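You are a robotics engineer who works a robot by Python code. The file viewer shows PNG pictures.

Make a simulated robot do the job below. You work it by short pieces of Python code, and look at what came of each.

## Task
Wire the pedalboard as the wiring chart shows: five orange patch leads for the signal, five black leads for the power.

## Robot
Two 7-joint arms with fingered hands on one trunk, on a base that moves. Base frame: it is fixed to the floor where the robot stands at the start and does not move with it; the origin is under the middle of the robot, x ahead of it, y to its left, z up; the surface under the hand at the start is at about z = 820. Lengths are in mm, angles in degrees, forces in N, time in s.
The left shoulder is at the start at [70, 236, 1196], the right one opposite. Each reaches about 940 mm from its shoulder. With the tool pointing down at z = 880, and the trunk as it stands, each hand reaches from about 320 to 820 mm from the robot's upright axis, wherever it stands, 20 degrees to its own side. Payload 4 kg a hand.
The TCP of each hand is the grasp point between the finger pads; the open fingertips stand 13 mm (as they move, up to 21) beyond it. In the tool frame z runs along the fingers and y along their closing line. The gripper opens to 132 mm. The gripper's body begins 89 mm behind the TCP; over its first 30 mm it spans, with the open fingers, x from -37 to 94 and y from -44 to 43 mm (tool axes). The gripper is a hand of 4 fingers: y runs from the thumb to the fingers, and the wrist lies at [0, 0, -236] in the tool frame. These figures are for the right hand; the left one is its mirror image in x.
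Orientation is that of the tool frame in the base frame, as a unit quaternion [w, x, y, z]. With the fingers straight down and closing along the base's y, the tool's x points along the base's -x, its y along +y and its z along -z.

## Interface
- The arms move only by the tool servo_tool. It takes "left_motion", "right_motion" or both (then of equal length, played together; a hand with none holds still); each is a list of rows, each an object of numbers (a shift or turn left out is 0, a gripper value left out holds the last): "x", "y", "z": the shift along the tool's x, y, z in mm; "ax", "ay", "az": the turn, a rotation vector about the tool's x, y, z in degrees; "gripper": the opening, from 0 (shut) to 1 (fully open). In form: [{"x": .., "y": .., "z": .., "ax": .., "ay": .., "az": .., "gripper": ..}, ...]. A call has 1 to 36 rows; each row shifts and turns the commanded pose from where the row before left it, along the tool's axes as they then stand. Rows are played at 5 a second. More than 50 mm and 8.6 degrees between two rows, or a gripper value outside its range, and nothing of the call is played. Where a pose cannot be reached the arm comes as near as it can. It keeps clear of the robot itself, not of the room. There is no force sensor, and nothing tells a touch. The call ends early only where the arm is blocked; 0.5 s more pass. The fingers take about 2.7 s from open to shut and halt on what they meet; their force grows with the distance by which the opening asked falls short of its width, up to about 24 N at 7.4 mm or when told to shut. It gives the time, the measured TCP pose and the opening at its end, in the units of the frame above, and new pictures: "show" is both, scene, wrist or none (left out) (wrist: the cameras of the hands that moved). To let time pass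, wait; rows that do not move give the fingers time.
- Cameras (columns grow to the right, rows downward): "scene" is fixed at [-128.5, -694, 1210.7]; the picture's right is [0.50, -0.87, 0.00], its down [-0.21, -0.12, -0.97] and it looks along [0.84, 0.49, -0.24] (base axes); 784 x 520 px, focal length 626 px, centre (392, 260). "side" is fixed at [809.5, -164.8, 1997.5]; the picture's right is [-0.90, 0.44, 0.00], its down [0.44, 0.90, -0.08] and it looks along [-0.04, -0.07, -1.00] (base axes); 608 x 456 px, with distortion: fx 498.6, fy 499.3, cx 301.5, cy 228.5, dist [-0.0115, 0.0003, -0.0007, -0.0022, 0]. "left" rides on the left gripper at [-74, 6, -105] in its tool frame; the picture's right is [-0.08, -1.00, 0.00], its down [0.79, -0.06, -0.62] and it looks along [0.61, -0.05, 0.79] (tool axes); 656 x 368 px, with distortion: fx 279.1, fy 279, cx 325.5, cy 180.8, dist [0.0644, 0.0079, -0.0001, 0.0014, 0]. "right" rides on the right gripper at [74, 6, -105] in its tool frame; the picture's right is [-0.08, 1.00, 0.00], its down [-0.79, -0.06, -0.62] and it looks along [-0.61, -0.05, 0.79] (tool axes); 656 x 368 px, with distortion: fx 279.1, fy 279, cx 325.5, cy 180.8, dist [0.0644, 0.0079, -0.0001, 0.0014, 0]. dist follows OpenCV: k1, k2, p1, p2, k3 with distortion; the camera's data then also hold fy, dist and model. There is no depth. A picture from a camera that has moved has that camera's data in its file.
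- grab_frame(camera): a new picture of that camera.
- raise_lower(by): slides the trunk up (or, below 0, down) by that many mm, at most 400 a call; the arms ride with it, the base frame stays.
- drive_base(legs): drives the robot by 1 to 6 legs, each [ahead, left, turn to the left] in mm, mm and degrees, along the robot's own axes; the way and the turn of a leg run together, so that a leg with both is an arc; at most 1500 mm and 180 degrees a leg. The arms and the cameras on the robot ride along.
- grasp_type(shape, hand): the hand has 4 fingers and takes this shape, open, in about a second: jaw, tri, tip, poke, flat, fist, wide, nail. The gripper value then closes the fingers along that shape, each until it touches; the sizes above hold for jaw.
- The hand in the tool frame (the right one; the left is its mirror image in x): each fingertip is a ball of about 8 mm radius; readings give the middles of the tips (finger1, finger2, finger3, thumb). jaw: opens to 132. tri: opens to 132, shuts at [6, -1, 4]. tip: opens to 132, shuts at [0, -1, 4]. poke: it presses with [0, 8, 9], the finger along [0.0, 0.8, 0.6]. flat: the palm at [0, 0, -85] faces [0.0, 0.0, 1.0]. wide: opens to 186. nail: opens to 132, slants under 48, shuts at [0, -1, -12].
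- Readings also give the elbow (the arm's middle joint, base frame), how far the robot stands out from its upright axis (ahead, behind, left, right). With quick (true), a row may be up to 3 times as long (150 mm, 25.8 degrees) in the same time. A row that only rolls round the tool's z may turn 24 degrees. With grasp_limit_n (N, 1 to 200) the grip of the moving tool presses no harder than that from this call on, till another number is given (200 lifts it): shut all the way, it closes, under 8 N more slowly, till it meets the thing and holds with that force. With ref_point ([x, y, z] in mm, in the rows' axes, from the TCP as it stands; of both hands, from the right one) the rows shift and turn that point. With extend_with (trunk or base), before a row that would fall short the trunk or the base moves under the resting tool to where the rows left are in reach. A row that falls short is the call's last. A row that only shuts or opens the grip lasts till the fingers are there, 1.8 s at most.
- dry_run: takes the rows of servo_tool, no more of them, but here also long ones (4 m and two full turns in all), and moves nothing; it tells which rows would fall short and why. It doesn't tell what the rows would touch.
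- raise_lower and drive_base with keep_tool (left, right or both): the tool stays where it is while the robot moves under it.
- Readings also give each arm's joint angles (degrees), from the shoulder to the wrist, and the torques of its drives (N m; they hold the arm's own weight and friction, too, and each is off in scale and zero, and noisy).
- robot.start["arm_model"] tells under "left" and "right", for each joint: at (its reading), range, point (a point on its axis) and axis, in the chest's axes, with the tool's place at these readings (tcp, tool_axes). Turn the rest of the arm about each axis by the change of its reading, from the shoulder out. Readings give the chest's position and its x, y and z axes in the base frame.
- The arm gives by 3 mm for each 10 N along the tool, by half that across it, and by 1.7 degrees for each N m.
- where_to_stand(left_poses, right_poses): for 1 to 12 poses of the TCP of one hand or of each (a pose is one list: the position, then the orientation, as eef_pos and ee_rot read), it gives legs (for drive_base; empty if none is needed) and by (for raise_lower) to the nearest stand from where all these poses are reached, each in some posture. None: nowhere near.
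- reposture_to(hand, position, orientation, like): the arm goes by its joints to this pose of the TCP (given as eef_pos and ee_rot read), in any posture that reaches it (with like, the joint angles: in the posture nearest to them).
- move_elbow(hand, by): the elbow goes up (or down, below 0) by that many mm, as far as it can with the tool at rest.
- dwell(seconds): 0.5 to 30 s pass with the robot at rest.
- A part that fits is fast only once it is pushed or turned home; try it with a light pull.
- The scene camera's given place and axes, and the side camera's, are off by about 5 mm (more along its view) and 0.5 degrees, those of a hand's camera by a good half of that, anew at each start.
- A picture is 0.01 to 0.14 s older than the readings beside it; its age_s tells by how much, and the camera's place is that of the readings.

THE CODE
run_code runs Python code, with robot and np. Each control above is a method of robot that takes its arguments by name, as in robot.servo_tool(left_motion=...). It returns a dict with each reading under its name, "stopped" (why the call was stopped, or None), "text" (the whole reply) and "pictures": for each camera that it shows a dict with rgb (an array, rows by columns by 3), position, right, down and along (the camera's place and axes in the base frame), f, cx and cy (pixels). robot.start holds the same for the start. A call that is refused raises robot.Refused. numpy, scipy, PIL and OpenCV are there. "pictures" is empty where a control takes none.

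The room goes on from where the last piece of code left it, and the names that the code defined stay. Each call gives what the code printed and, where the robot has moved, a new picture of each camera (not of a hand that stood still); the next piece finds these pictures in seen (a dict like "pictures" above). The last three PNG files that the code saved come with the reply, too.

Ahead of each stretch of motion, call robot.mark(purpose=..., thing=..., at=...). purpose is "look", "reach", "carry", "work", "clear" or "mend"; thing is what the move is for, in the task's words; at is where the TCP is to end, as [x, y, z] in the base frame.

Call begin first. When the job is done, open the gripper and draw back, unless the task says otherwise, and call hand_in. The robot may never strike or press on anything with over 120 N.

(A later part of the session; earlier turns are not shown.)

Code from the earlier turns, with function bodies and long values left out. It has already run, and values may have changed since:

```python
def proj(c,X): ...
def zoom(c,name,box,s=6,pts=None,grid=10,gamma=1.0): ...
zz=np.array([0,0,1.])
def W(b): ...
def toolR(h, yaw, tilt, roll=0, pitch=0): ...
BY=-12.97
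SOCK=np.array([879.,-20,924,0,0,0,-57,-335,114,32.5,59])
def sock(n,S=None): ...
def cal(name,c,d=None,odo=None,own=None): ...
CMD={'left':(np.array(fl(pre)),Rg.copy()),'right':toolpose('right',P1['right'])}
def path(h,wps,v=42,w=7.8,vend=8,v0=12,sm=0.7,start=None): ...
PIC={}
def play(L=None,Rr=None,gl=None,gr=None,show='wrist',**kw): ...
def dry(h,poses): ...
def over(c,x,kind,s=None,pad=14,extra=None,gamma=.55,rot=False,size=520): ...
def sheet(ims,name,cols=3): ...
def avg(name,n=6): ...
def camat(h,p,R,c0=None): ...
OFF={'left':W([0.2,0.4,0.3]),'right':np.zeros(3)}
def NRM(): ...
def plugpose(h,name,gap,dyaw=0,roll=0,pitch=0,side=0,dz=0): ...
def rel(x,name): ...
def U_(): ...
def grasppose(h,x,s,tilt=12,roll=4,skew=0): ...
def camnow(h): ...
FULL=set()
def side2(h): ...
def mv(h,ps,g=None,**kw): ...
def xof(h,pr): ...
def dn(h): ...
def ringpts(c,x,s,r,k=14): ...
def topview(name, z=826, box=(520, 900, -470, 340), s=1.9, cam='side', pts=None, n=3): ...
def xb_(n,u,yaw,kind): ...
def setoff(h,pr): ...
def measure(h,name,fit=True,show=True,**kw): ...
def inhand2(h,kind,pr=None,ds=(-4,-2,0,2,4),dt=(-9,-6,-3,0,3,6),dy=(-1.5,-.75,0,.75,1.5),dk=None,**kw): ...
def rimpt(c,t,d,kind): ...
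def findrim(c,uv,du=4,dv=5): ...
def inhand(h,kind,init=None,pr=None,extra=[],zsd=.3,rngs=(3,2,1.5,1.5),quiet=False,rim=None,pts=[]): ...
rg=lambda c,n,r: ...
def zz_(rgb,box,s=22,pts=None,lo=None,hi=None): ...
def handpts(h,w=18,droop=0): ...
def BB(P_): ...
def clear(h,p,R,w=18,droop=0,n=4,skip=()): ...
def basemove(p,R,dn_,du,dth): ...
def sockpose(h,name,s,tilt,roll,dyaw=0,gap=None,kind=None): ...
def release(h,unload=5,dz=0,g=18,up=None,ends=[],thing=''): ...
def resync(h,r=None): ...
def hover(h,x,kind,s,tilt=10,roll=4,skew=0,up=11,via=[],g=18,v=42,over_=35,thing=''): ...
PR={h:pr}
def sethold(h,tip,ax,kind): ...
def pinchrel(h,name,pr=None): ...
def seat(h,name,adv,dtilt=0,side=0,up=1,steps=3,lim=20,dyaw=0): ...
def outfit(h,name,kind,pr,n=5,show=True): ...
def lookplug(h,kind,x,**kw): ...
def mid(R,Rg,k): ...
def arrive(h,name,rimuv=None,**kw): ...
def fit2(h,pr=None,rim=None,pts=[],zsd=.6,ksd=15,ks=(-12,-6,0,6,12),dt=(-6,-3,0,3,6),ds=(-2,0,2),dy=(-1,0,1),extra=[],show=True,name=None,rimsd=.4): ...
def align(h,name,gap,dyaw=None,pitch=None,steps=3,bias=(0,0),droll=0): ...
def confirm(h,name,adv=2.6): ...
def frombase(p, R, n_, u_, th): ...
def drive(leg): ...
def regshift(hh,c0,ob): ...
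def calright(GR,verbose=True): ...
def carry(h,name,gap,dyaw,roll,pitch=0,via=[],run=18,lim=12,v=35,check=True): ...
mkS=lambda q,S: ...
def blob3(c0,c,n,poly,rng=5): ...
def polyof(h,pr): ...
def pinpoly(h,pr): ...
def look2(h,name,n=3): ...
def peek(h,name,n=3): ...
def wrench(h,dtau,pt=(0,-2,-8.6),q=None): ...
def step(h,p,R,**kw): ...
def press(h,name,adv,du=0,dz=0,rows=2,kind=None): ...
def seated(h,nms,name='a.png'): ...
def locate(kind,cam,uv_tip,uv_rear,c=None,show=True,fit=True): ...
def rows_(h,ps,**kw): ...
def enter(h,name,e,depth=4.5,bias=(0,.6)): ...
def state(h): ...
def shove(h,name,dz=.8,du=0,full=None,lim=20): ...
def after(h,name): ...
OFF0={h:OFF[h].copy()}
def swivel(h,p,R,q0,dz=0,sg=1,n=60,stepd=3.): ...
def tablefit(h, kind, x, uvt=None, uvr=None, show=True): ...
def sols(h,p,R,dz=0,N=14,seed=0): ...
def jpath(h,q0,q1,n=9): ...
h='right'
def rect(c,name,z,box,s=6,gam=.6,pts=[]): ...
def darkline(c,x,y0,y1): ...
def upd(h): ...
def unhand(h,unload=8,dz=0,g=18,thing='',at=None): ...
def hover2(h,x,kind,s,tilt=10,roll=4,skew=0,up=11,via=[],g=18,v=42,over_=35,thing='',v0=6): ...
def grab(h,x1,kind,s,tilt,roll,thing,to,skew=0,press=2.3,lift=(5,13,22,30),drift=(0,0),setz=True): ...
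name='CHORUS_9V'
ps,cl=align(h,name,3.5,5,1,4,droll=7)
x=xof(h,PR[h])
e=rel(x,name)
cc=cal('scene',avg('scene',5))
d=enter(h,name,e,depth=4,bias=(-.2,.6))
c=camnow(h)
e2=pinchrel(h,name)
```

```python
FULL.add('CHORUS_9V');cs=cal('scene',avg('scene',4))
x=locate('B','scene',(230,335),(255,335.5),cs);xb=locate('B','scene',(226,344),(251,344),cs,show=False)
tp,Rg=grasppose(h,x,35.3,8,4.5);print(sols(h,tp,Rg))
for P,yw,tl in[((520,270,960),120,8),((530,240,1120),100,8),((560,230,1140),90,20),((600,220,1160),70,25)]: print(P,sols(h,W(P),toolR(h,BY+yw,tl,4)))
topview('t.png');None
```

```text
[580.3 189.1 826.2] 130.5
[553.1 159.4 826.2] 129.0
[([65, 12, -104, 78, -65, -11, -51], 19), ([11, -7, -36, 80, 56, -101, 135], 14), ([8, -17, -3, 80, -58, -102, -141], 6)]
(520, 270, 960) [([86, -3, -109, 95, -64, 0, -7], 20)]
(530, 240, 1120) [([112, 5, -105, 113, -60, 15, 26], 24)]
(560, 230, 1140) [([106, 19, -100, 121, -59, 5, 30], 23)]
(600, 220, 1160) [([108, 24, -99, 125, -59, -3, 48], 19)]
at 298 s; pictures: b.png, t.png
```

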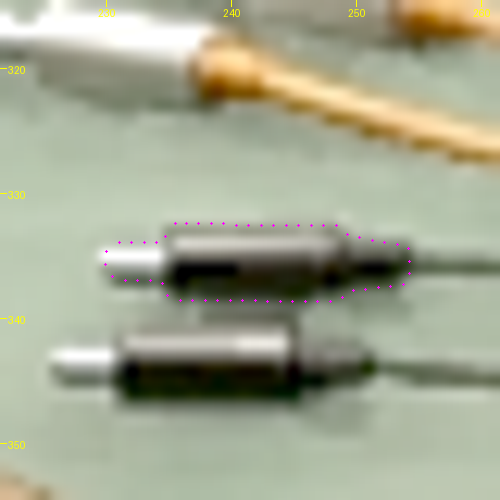

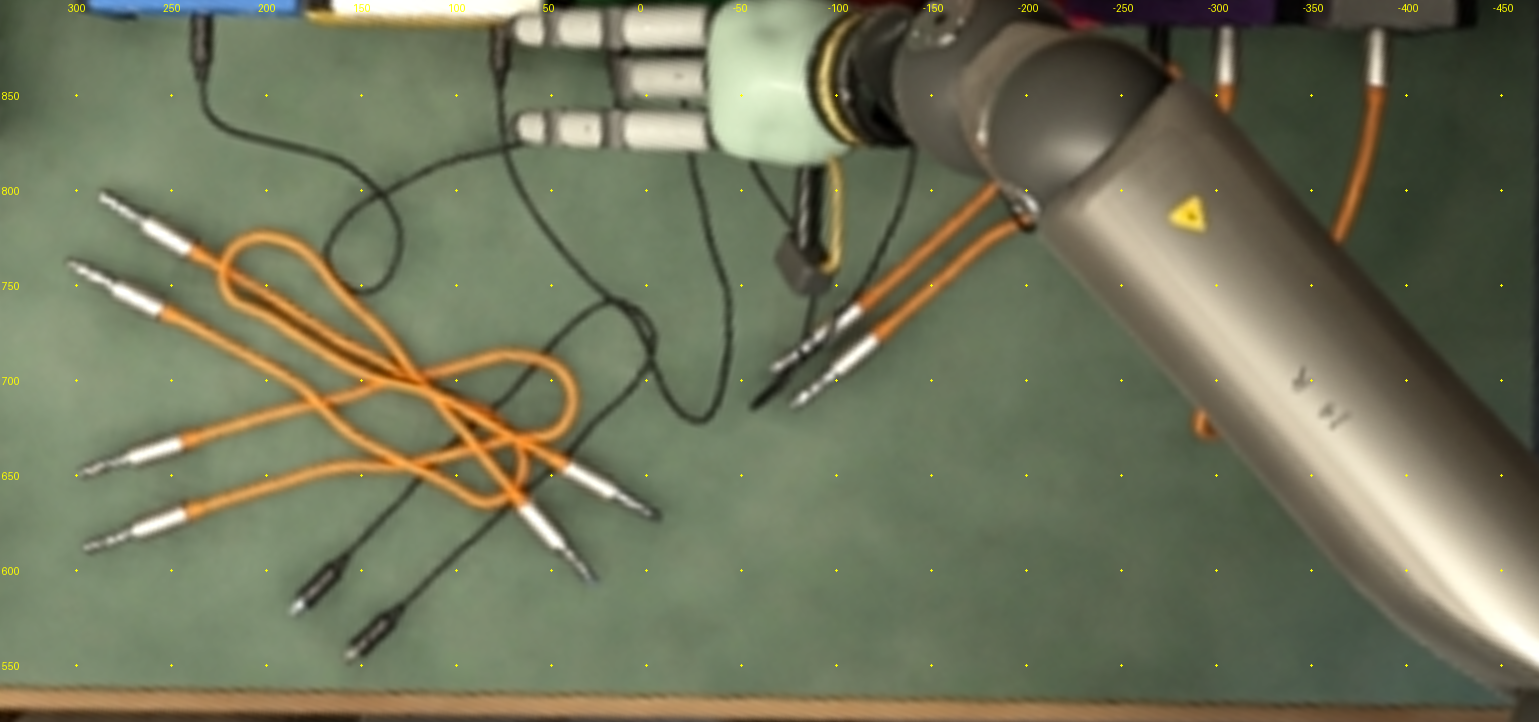

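```python
def unhand(h,unload=8,dz=0,g=18,thing='',du=0):
    p,R=CMD[h];p1=p-unload*NRM()+dz*zz+du*U_();d=dn(h);K,G=side2(h)
    robot.mark(purpose='clear',thing=thing,at=(p1-32*d-28*NRM()).tolist())
    play(**{K:[(p1,R),(p1,R)],G:[None,g]},show='none')
    return [(p1-16*d-5*NRM(),R),(p1-32*d-28*NRM(),R)]
via=unhand(h,7,0,18,'black power lead in CHORUS 9V',du=1.5);OFF[h]=W([0,-1,0.])
x=xb_(579,187,131.5,'B')
r=hover2(h,x,'B',35.3,8,4.5,via=via+[(740,30,960,.3),(620,145,915,.9)],over_=25,thing='black power lead for A and TUNER 9V')
if r: x1=tablefit(h,'B',x)
```

```text
clear [(('table', 'idleR'), 6.6), (('table', 'idleF'), 24.9), (('table', 'palm'), 69.8)]
right rows 21 B [599.2 161.7 832.2] err [-1.25  0.45  2.24] [ 0.05 -0.1  -0.19] w 18.8 tips [0.0, 17.4, -11.1] [-0.6, -18.6, -11.1] q [  83.    6. -129.   89.  -46.    1.  -34.] t 305.0
fit tip [577.1 185.1 826.4] yaw 137.2 pitch 0.0 [] sd [0.3 0.4 0.4 0.4 0.8] [(104, 0.34)]
[577.1 185.1 826.4] 137.2 shift [-1.9 -1.9  0. ]
at 305 s; pictures: scene, right, side, b.png
```

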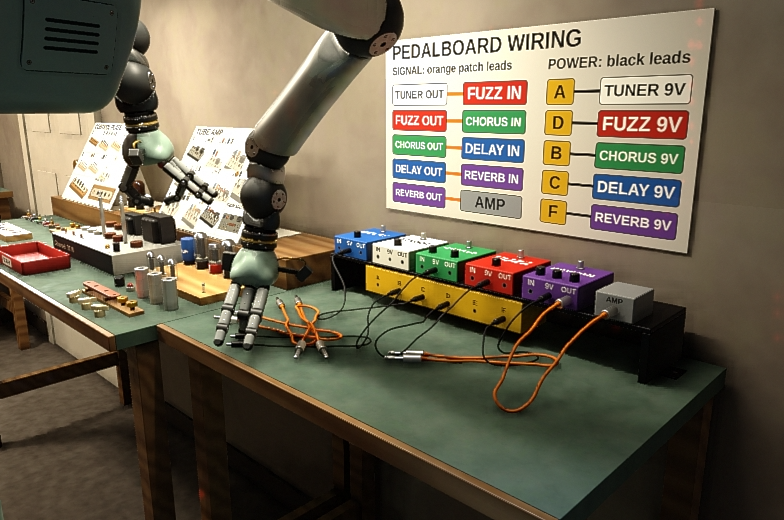

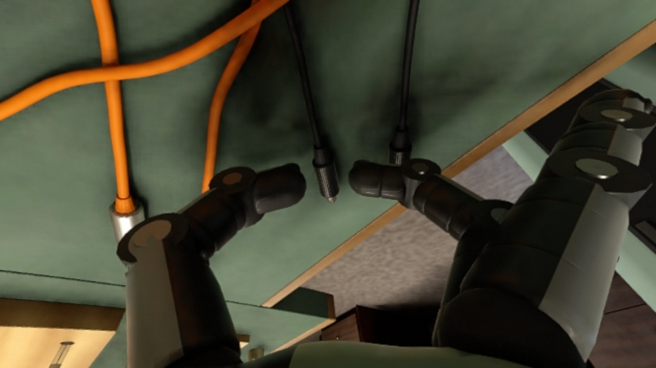

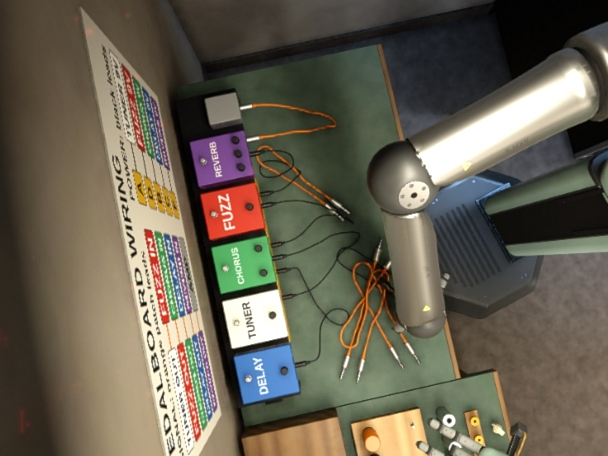

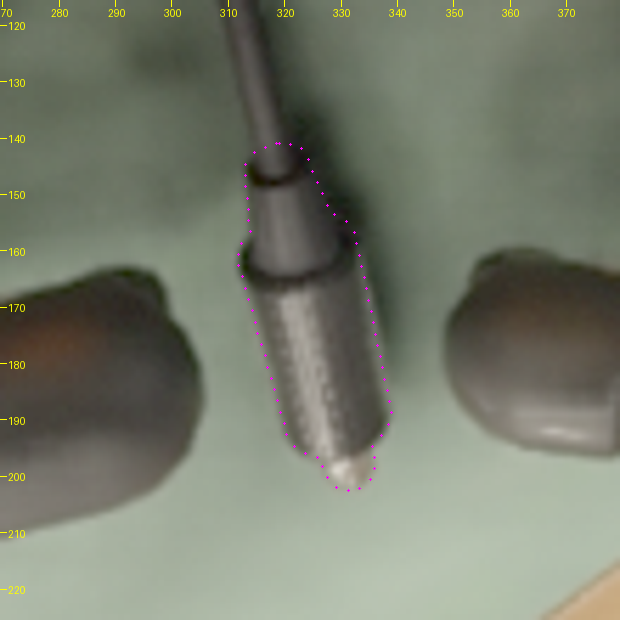

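```python
r=grab(h,x1,'B',35.2,9,5,'black power lead for A and TUNER 9V','black power lead to A',drift=(-.4,.5))
```

```text
OFF [ 0.  -1.   2.4]
right rows 4 B [602.2 162.7 818.2] err [1.35 1.02 3.9 ] [ 0.08 -0.41 -0.27] w 18.8 tips [0.0, 17.4, -11.1] [0.5, -17.2, -13.1] q [  79.    6. -127.   84.  -48.    2.  -43.] t 306.3
[22.78, -1.3, 4.17, 1.17, 0.11, 0.14, 0.1]
right rows 1 B [602.  163.1 817.9] err [1.2  1.35 3.58] [ 0.14 -0.39 -0.23] w 5.1 tips [-0.2, 8.2, -10.7] [0.2, -13.1, -13.6] q [  79.    6. -127.   84.  -48.    2.  -43.] t 307.8
right rows 4 B [590.6 176.9 847.4] err [1.77 0.17 3.05] [-0.09 -0.3  -0.29] w 2.7 tips [-0.2, 8.2, -10.7] [0.9, -13.2, -12.8] q [  81.    5. -124.   88.  -51.    2.  -39.] t 309.0
at 309 s; pictures: scene, right, side, a.png
```

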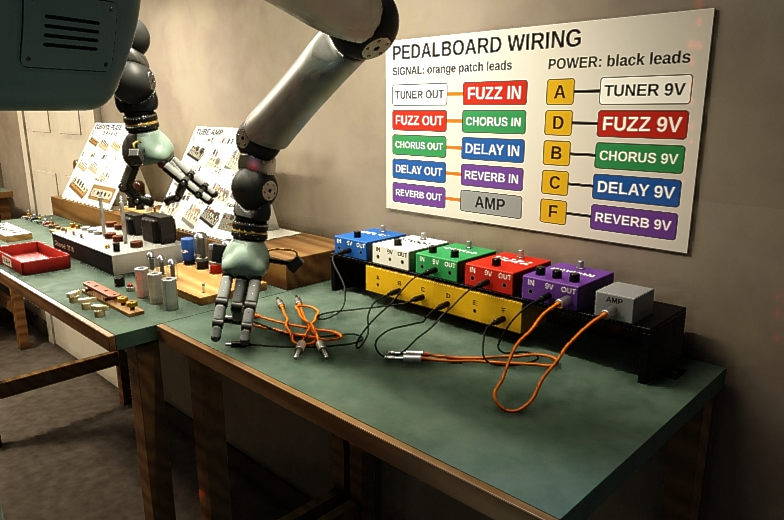

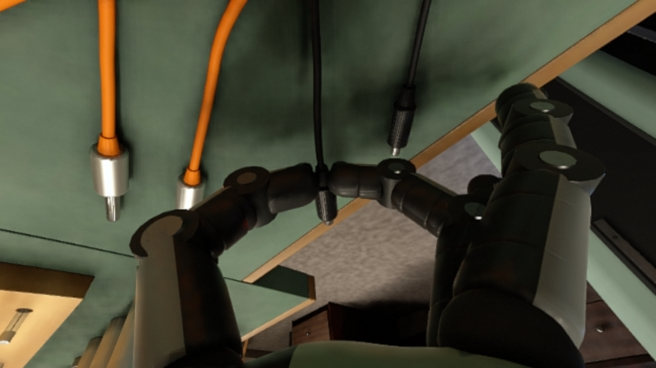

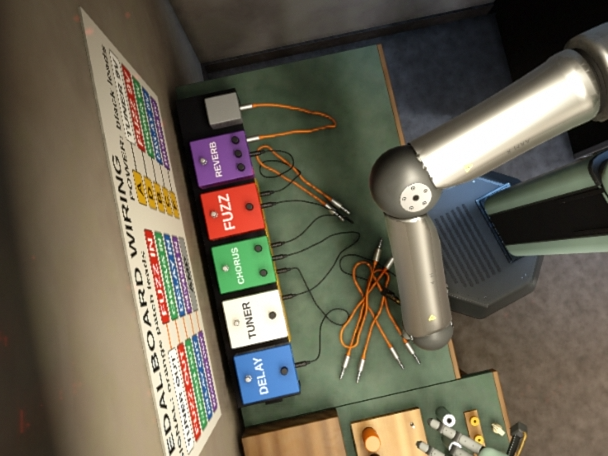

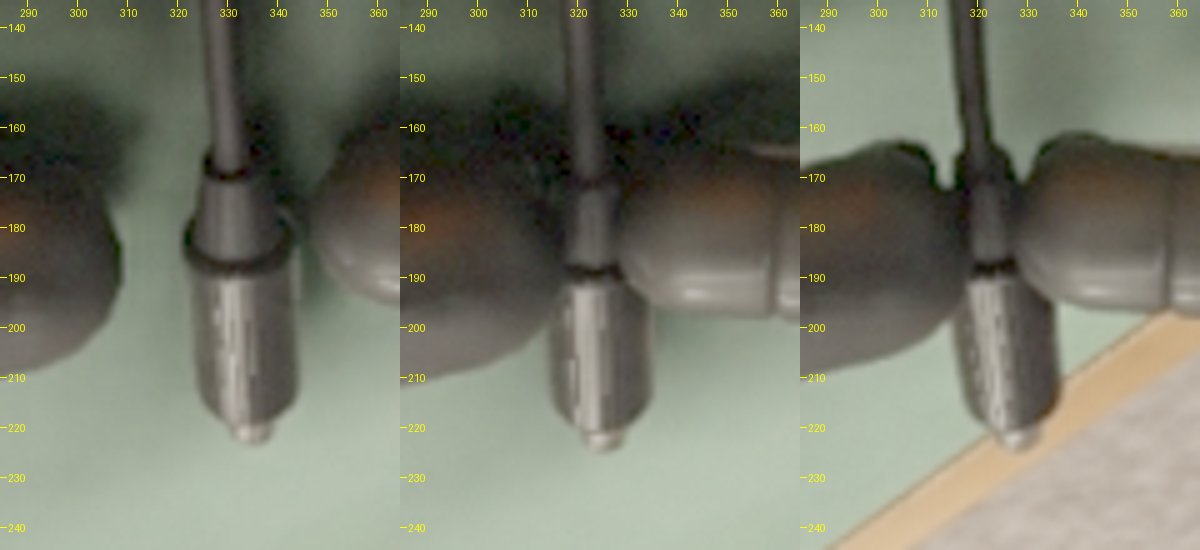

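```python
sethold(h,[-37,-1.5,-2.2],[-2.3,-6.9],'B')
wp=[(W([525,250,872]),toolR(h,BY+132,14,5)),(W([505,275,965]),toolR(h,BY+128,28,5)),(W([520,265,1085]),toolR(h,BY+120,42,5))]
ps=path(h,wp,v=24,vend=8);r=dry(h,ps)
if 'every row' in r['text']:
    robot.mark(purpose='carry',thing='black power lead to A',at=wp[-1][0].tolist());r=mv(h,ps)
    cs=cal('scene',avg('scene',3));zoom(cs,None,[170,150,400,380],4,gamma=.8).save('a.png')
```

```text
dry 15 every row is in reach
right fingertips at the last pose, as now bent (base frame): [[492.0, 102.0, 1075.0], [562.0, 131.0, 1094.0], [486.0, 135.0, 1105.0], [582.0, 136.0, 1094.0]]
right rows 15 B [ 518.6  263.3 1087.7] err [-1.4  -1.69  2.72] [ 0.21 -0.18 -0.2 ] w 1.6 tips [0.4, 8.5, -10.5] [0.9, -13.2, -12.8] q [ 86.  27. -99. 116. -43.   8. -14.] t 312.5
at 313 s; pictures: scene, right, side, a.png
```

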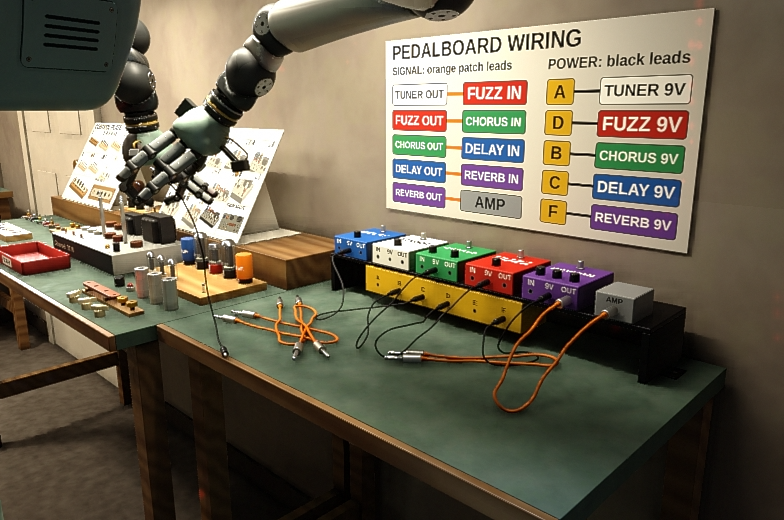

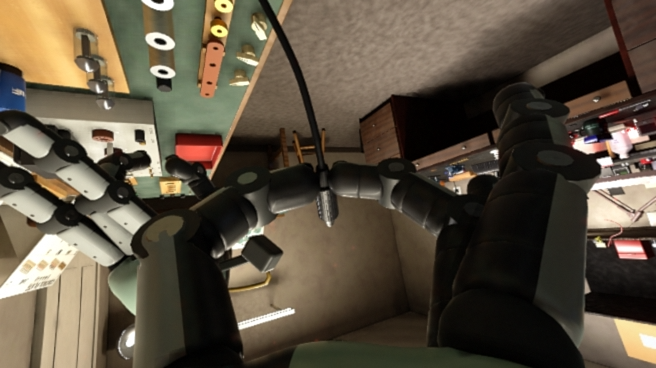

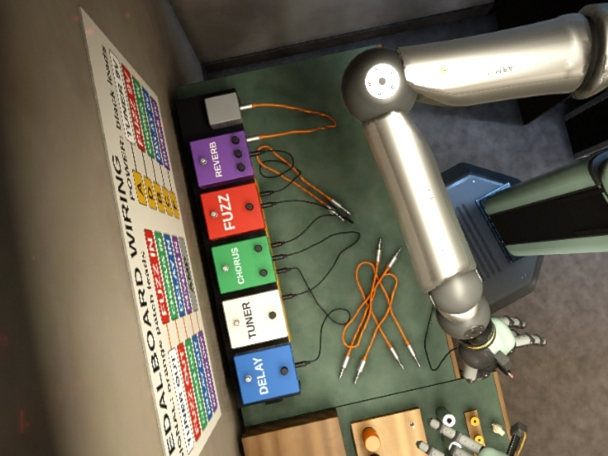

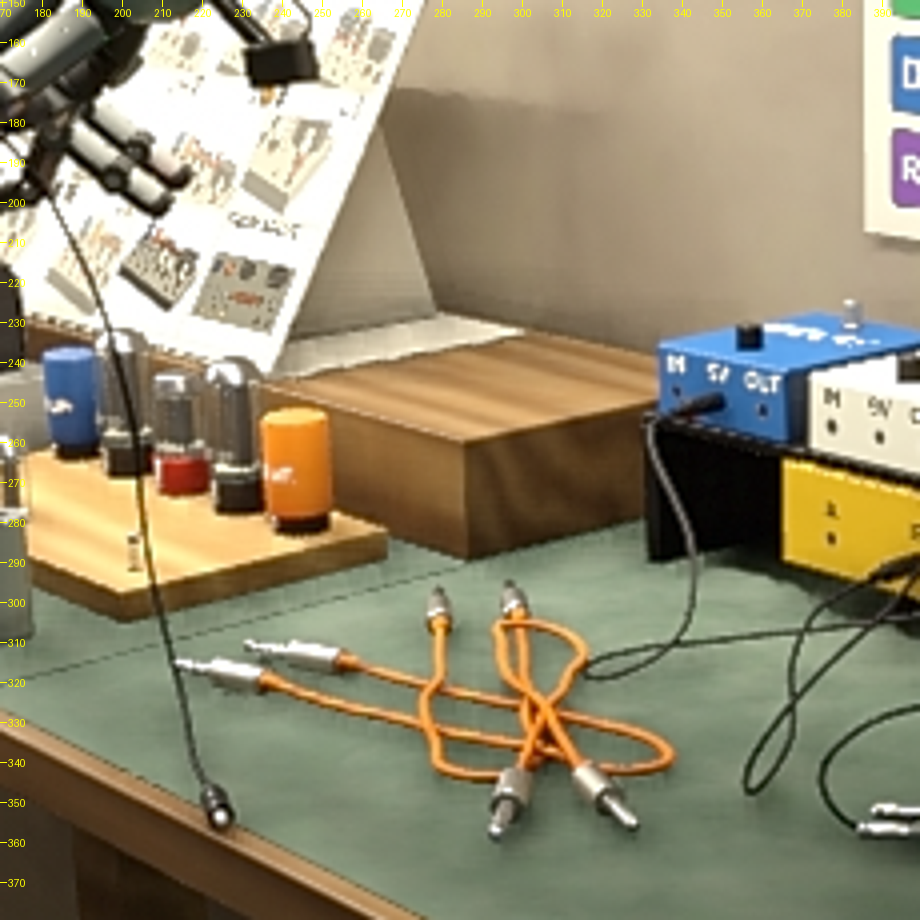

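```python
cd=cal('side',avg('side',4));cs=cal('scene',avg('scene',4))
sheet([rect(cd,None,826.4,(490,640,80,330),4),zoom(cs,None,[200,325,250,370],14,gamma=.7)],'a.png')
```

```text
at 313 s; pictures: a.png
```

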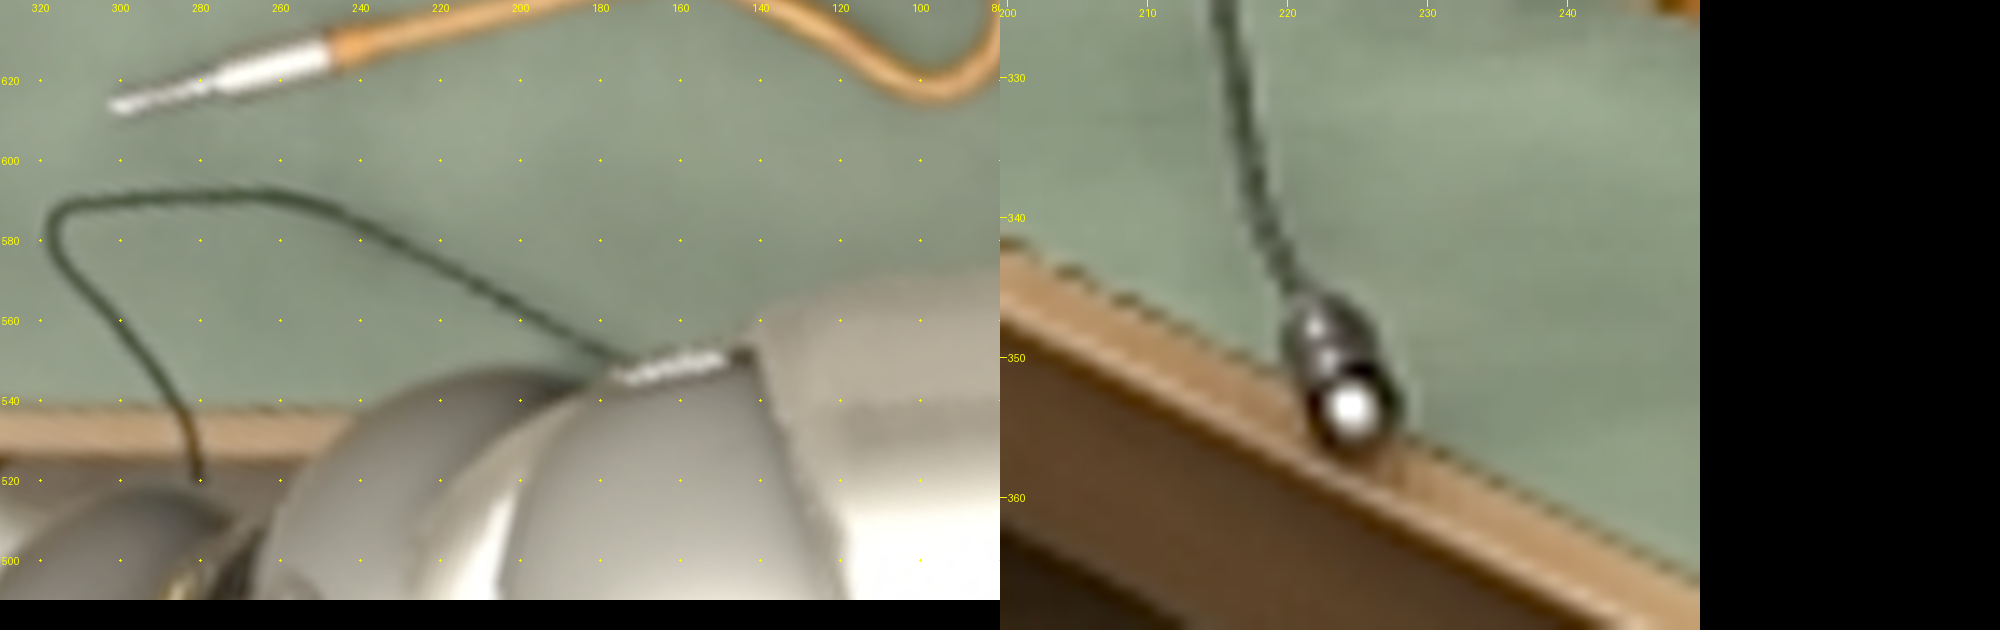

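```python
wp=[(W([590,200,1210]),toolR(h,BY+85,50,5)),(W([715,50,1220]),toolR(h,BY+35,50,5)),(W([800,-55,1190]),toolR(h,BY+0,45,5))]
ps=path(h,wp,v=38,vend=10);r=dry(h,ps)
if 'every row' in r['text']:
    robot.mark(purpose='carry',thing='black power lead to A',at=wp[-1][0].tolist());r=mv(h,ps)
    cs=cal('scene',avg('scene',3));zoom(cs,None,[190,200,420,380],4,gamma=.8).save('a.png')
```

```text
dry 18 right hand would fall short: row 9, 10 (row 9: joint 4, 5 at its end (1 is at the shoulder); short by 8.0 mm and 2.0 degrees; another posture of the arm reaches the last pose; with extend_with the robot looks for a place from which the rows are in reach)
right fingertips at the last pose, as now bent (base frame): [[772.0, -152.0, 1179.0], [762.0, -226.0, 1198.0], [803.0, -162.0, 1212.0], [755.0, -246.0, 1198.0]]
at 313 s; pictures: scene, side
```

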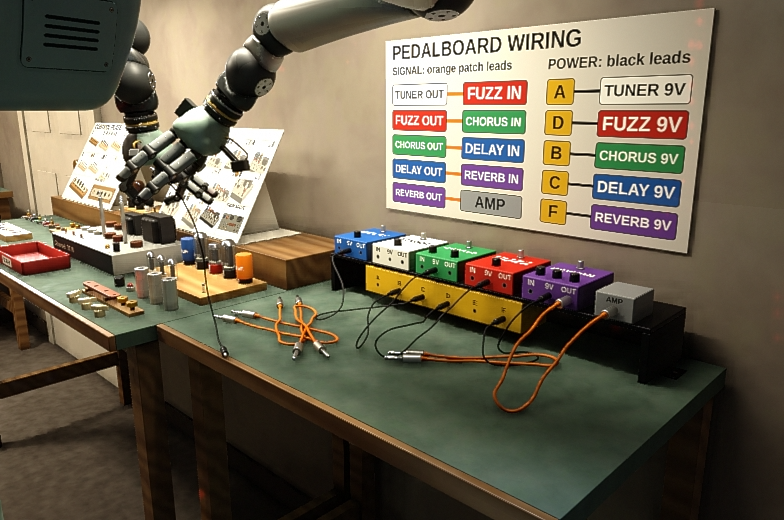

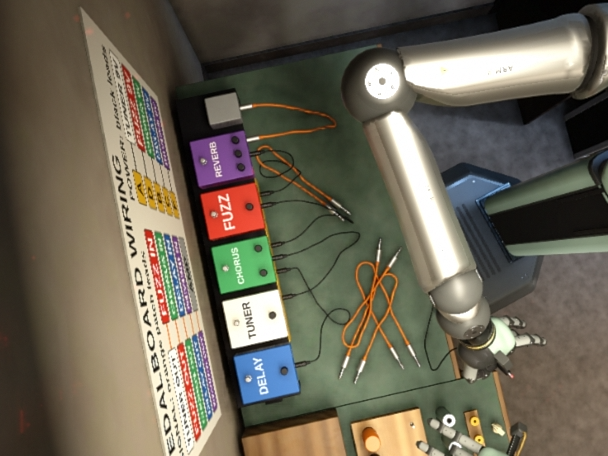

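```python
for opt in [[((620,210,1190),85,35,8),((750,70,1195),35,28,12),((820,-45,1170),5,25,12)],[((640,210,1180),80,28,8),((770,70,1180),30,20,10),((830,-50,1150),5,18,10)]]:
    wp=[(W(P),toolR(h,BY+yw,tl,rl)) for P,yw,tl,rl in opt]
    ps=path(h,wp,v=38,vend=10);r=dry(h,ps)
    if 'every row' in r['text']:
        robot.mark(purpose='carry',thing='black power lead to A',at=wp[-1][0].tolist());r=mv(h,ps)
        cs=cal('scene',avg('scene',3));zoom(cs,None,[190,200,420,380],4,gamma=.8).save('a.png');break
```

```text
dry 17 every row is in reach
right fingertips at the last pose, as now bent (base frame): [[781.0, -147.0, 1175.0], [785.0, -223.0, 1181.0], [821.0, -157.0, 1194.0], [781.0, -244.0, 1179.0]]
right rows 17 B [ 818.3  -45.8 1170.4] err [-1.73 -0.79  0.36] [-0.24  0.02  0.07] w 0.6 tips [-0.1, 6.3, -10.2] [0.3, -11.6, -13.9] q [102.  61. -93. 118. -74. -10.  69.] t 317.7
at 318 s; pictures: scene, right, side, a.png
```

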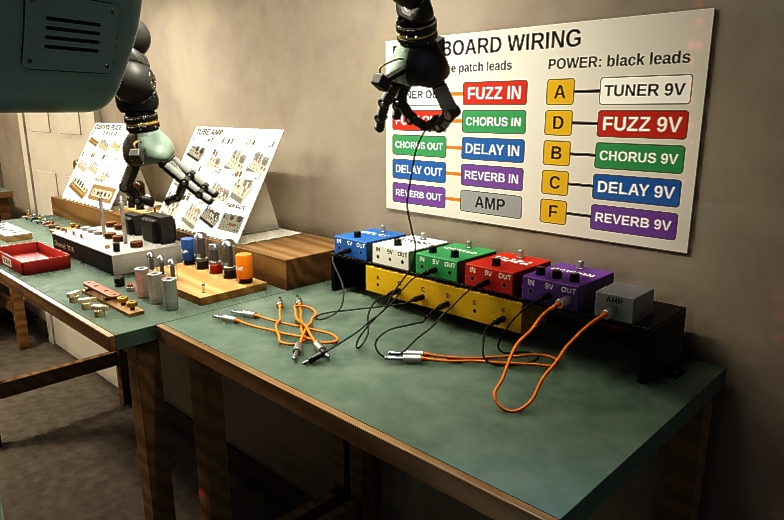

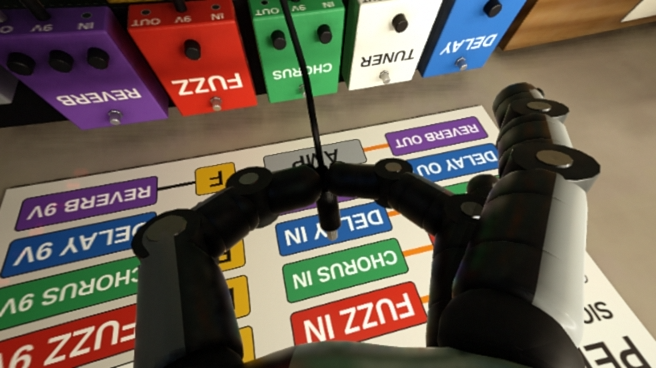

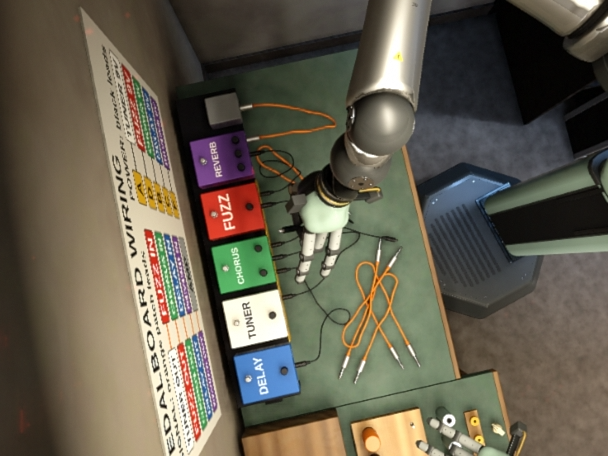

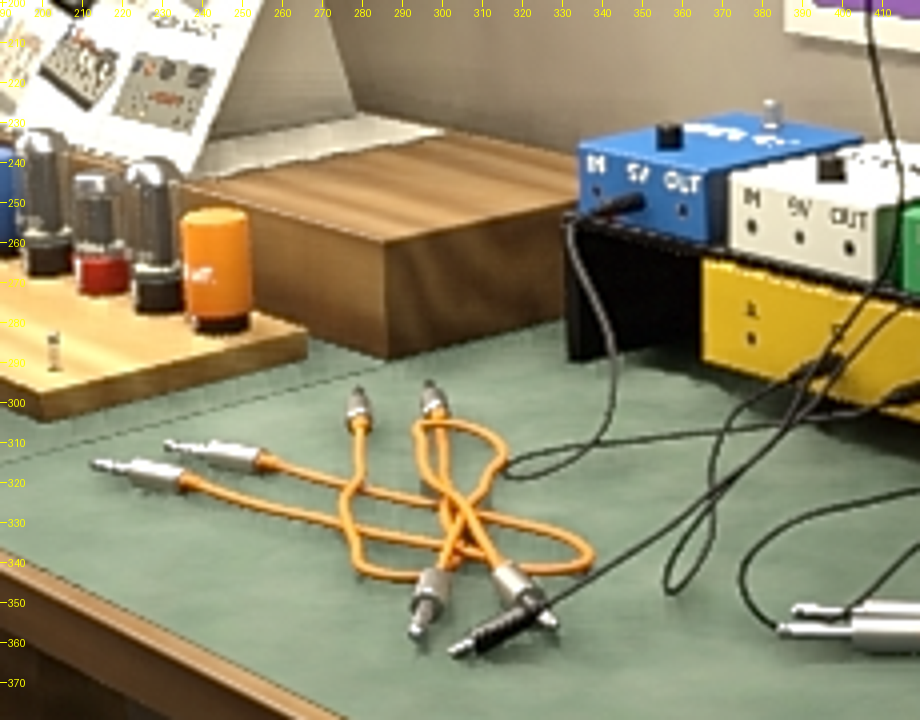

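```python
cd=cal('side',avg('side',4));cs=cal('scene',avg('scene',4))
sheet([rect(cd,None,826.4,(550,720,-70,90),4.5),zoom(cs,None,[285,330,345,372],13,gamma=.7)],'a.png')
zoom(camnow(h),None,[290,155,365,250],7,gamma=.5).save('b.png')
```

```text
at 318 s; pictures: a.png, b.png
```

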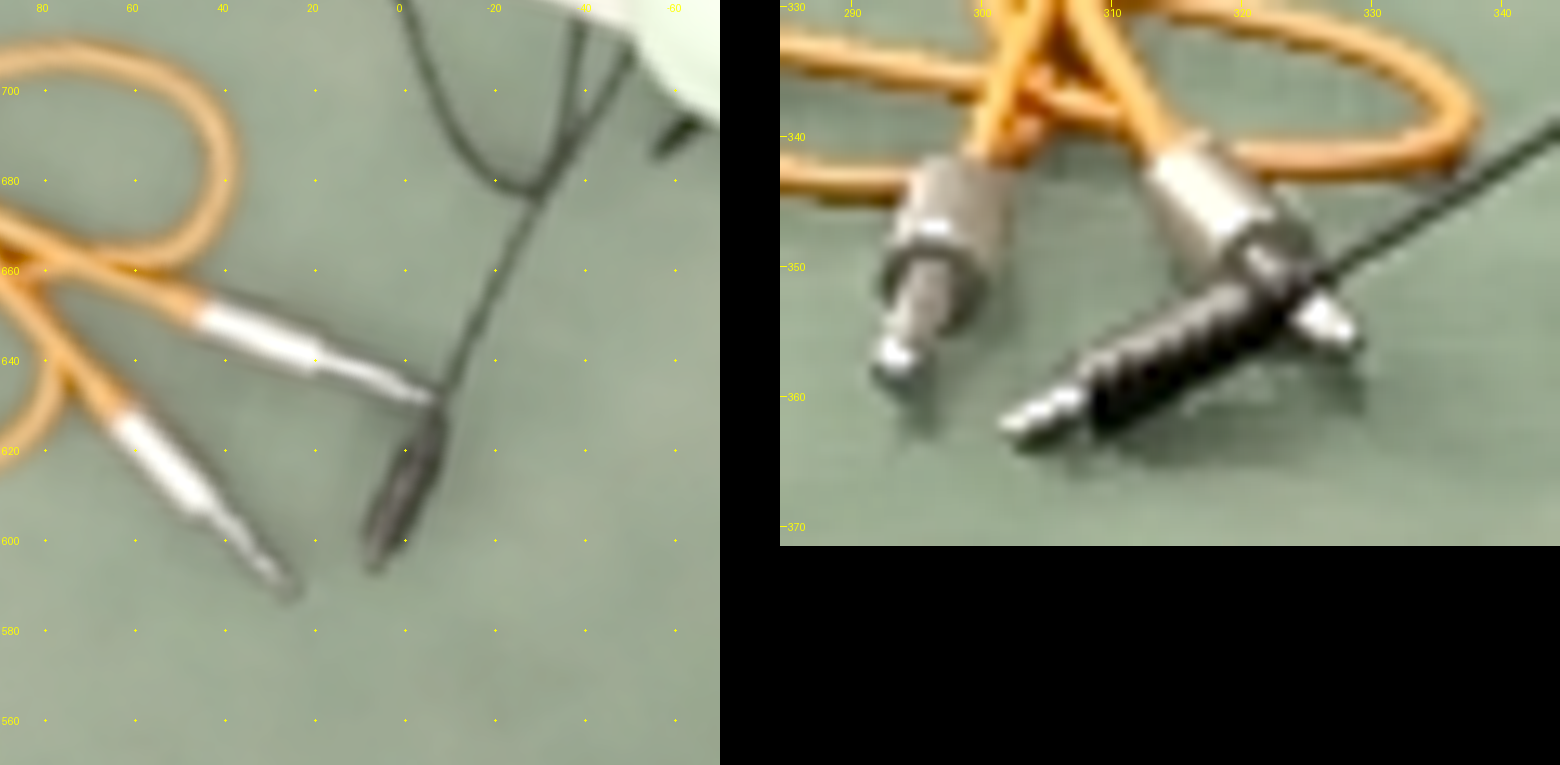

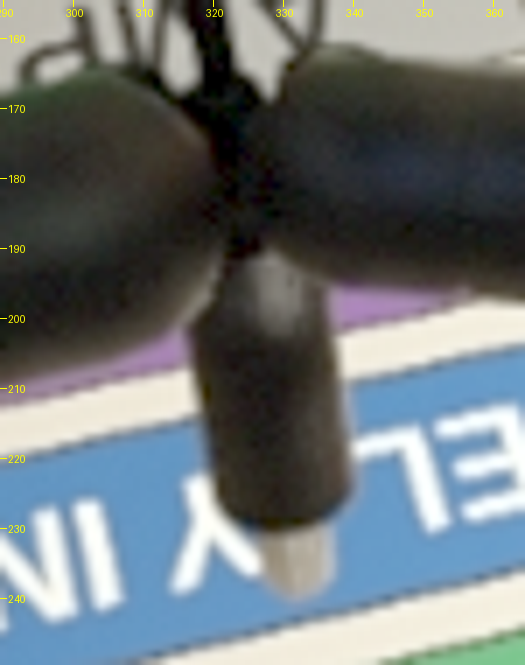

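```python
pt=W([770,-270,1115]);ps=path(h,[(W([805,-160,1150]),toolR(h,BY-5,22,8)),(pt,toolR(h,BY-15,20,5))],v=36,vend=10);r=dry(h,ps)
if 'every row' in r['text']:
    robot.mark(purpose='carry',thing='black power lead to A',at=pt.tolist());r=mv(h,ps)
    cd=cal('side',avg('side',3));cs=cal('scene',avg('scene',3))
    sheet([rect(cd,None,826.4,(550,720,-130,90),4),zoom(cs,None,[285,320,405,385],7,gamma=.7)],'a.png')
```

```text
dry 9 every row is in reach
right fingertips at the last pose, as now bent (base frame): [[709.0, -357.0, 1111.0], [690.0, -430.0, 1124.0], [747.0, -378.0, 1127.0], [679.0, -447.0, 1126.0]]
right rows 9 B [ 770.2 -271.1 1117.2] err [ 0.23 -1.08  2.2 ] [0.22 0.04 0.1 ] w 0.6 tips [-0.1, 6.3, -10.2] [0.3, -11.6, -13.9] q [ 99.  87. -95. 120. -79. -13.  63.] t 319.8
at 324 s; pictures: scene, right, side, a.png
```

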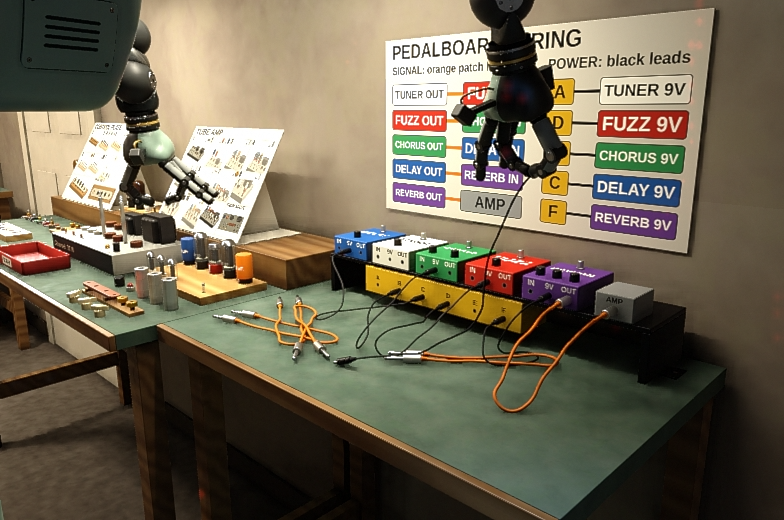

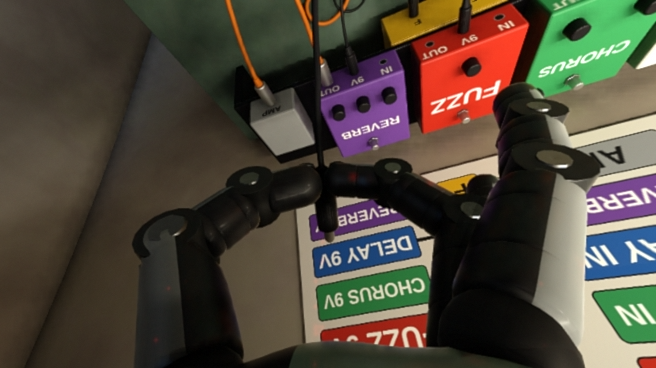

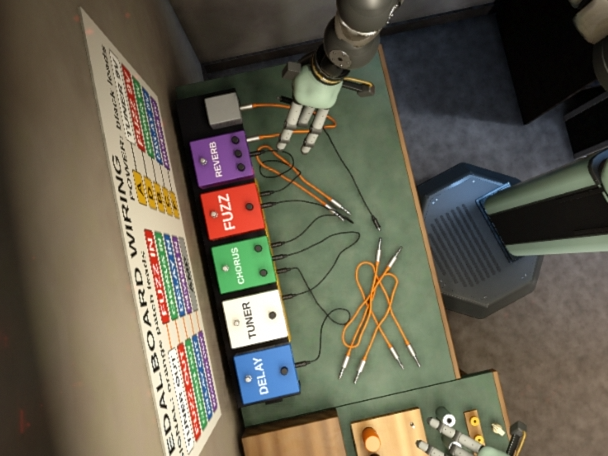

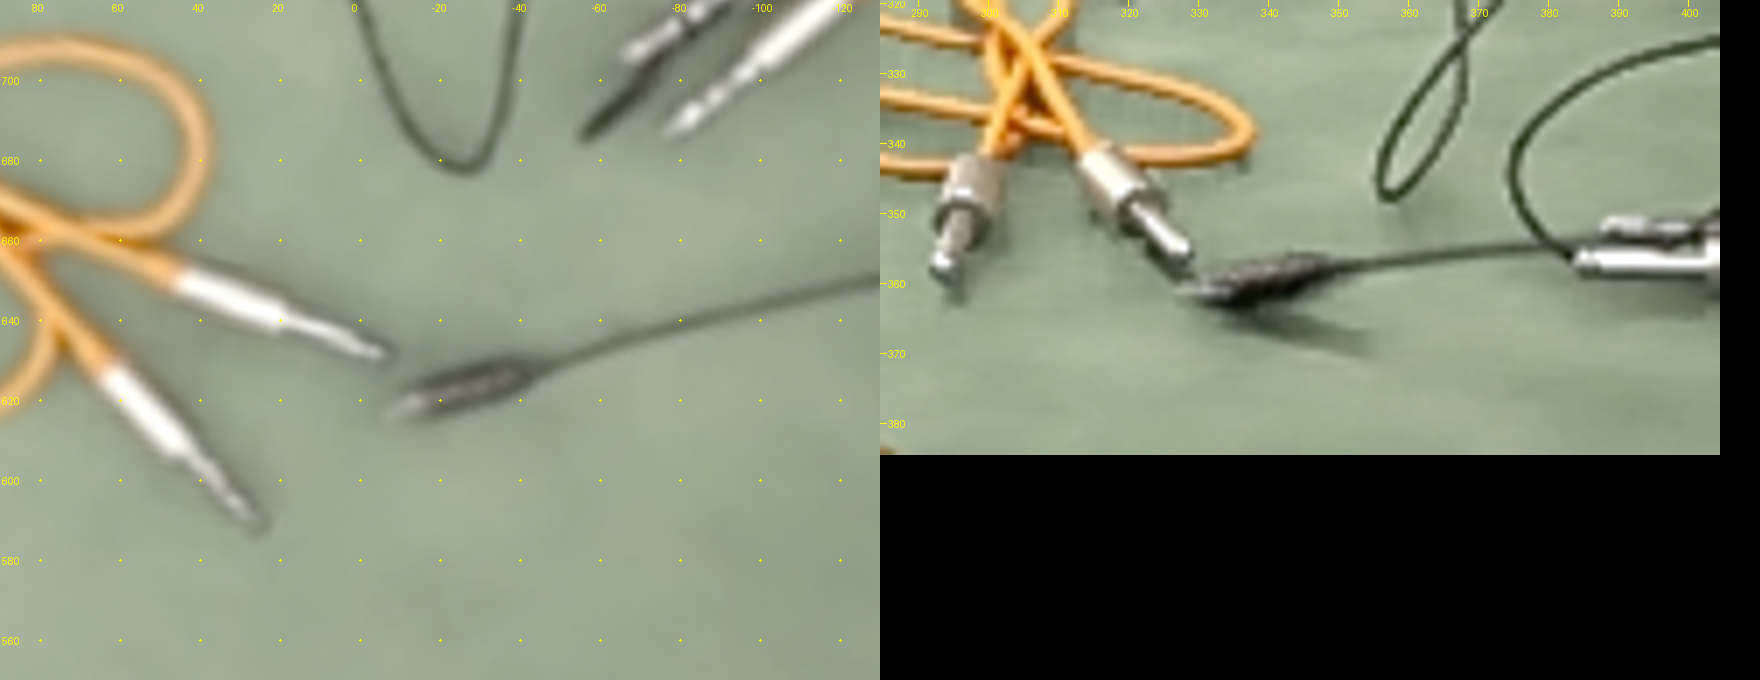

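```python
name='A';PIC[h]=avg(h,4);PR[h]=(CMD[h][0]+OFF[h],CMD[h][1]);sethold(h,[-39,-0.8,-13],[-2.5,-7.2],'B')
zoom(camnow(h),None,[290,155,365,250],7,gamma=.5).save('b.png')
x=fit2(h,rim=(325,192),ks=(-1,0,1),dt=(-2,0,2),ds=(-1,0,1),dy=(0,),zsd=.4,ksd=5)
for dy_,rl,pt_ in[(4,4,14),(4,4,17),(5,4,17),(4,2,17),(4,7,17),(5,0,17)]:
    tp,Rg=plugpose(h,name,-3,dy_,rl,pt_);print(dy_,rl,pt_,clear(h,tp+OFF[h],Rg,0,2,n=4))
for tl,rl,dy_ in[(10,4,3),(12,4,3),(12,1,3),(14,4,3)]:
    p,R=sockpose(h,'A',39.5,tl,rl,dy_);print('home',tl,rl,dy_,clear(h,p,R,0,2,n=5))
```

```text
fit tip [ 798.9 -283.4 1143.2] yaw -17.0 pitch 30.0 [] sd [0.4 0.2 0.3 0.5 0.6] [(94, 0.12)]
 in hand: tip [-38.2  -2.2 -13.9] s 38.8 axis [-2.7 -7.1] tilt -10.1 skew 0.8 priors [ 0.  -0.2  0.2  0.1]
4 4 14 [(('knobs', 'box'), -7.4), (('pedals', 'palm'), -1.7), (('pedals', 'box'), 4.0), (('B', 'thumb'), 5.1)]
4 4 17 [(('knobs', 'box'), -2.6), (('pedals', 'palm'), 2.0), (('B', 'thumb'), 4.0), (('pedals', 'box'), 4.3)]
5 4 17 [(('knobs', 'box'), -2.9), (('pedals', 'palm'), 1.3), (('B', 'thumb'), 3.3), (('pedals', 'box'), 4.3)]
4 2 17 [(('knobs', 'box'), -2.3), (('pedals', 'palm'), 2.6), (('pedals', 'box'), 4.8), (('B', 'thumb'), 5.3)]
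4 7 17 [(('knobs', 'box'), -3.2), (('pedals', 'palm'), 1.2), (('B', 'thumb'), 1.6), (('pedals', 'box'), 3.4)]
5 0 17 [(('knobs', 'box'), -2.1), (('pedals', 'palm'), 2.5), (('pedals', 'box'), 5.2), (('B', 'thumb'), 6.2)]
home 10 4 3 [(('pedals', 'palm'), 4.1), (('deck', 'idleF'), 4.8), (('knobs', 'box'), 6.4), (('pedals', 'idleF'), 6.4), (('DELAY_9V', 'idleF'), 6.8)]
home 12 4 3 [(('deck', 'idleF'), 5.5), (('DELAY_9V', 'idleF'), 6.6), (('pedals', 'palm'), 7.1), (('pedals', 'idleF'), 7.5), (('knobs', 'box'), 9.2)]
home 12 1 3 [(('DELAY_9V', 'idleF'), 5.9), (('deck', 'idleF'), 6.1), (('pedals', 'palm'), 7.6), (('pedals', 'idleF'), 8.4), (('knobs', 'box'), 10.0)]
home 14 4 3 [(('deck', 'idleF'), 6.1), (('DELAY_9V', 'idleF'), 6.4), (('pedals', 'idleF'), 8.7), (('pedals', 'palm'), 10.2), (('B', 'thumb'), 12.2)]
at 330 s; pictures: b.png, a.png
```

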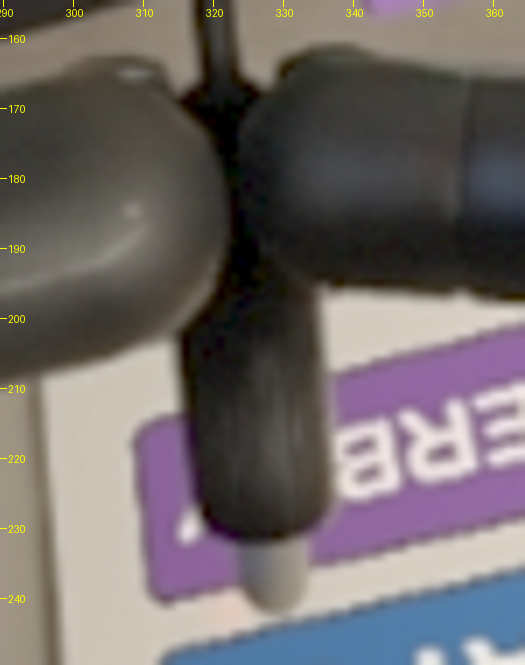

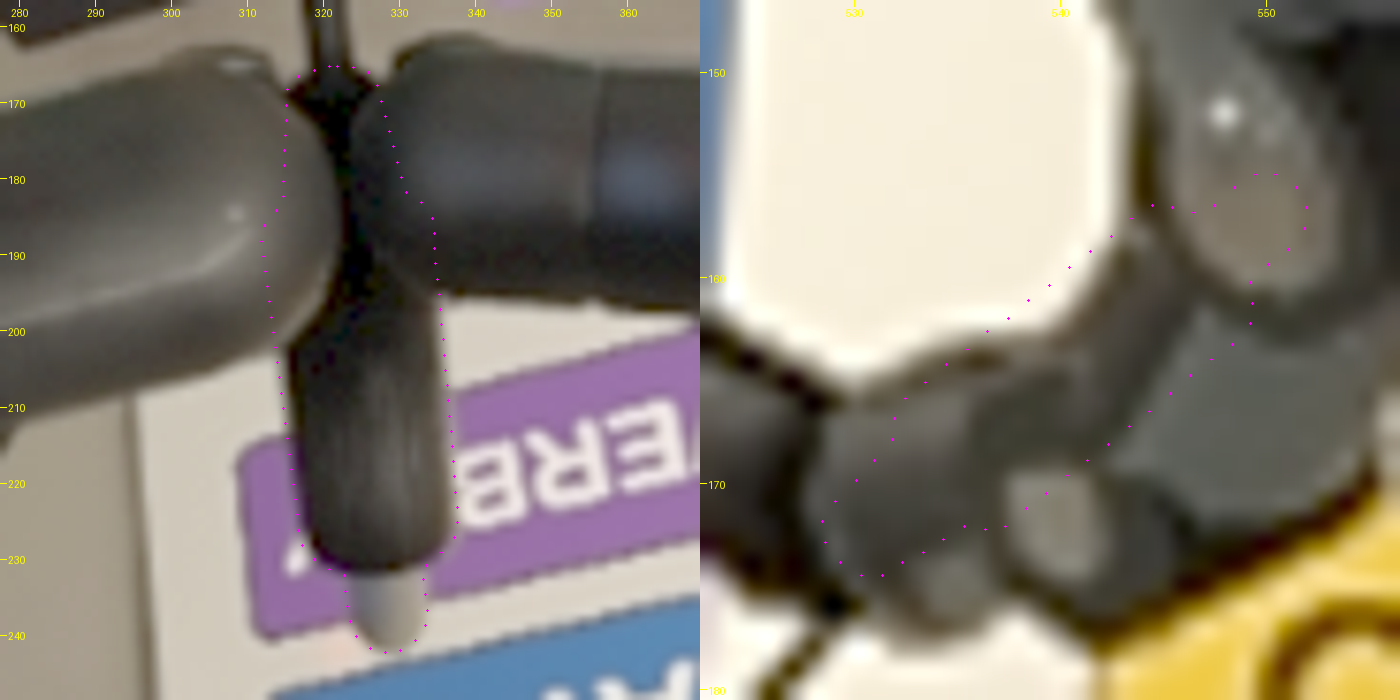

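```python
OFF[h]=W([-1.8,-1,1.5])
robot.mark(purpose='carry',thing='black power lead to A',at=plugpose(h,name,14,4,2.5,18)[0].tolist())
r=carry(h,name,14,4,2.5,18,via=[(740,-140,1000,.3),(750,40,965,.75),(772,125,885,1)],run=12)
if r: pr,x=arrive(h,name)
```

```text
clearance at home [(('knobs', 'box'), -6.8), (('pedals', 'palm'), -2.3), (('B', 'thumb'), 3.8), (('deck', 'idleF'), 4.0)]
right rows 19 B [839.  135.4 845.3] err [ 0.82 -1.22  1.6 ] [ 0.1  -0.16 -0.02] w 0.0 tips [0.3, 6.8, -9.4] [-0.1, -10.9, -13.1] q [  74.    9. -109.   53.  -56.   -6.   57.] t 335.2
 reg d [0.68 2.36 1.25] [-0.01 -0.01  0.03] res [('A', 0.1)]
 rim [323.7 192. ] [328.  190.7] 4
 gap,side,up [13.36  2.39  1.26] yaw 4.0 pitch 18.0
at 335 s; pictures: scene, right, side, a.png
```

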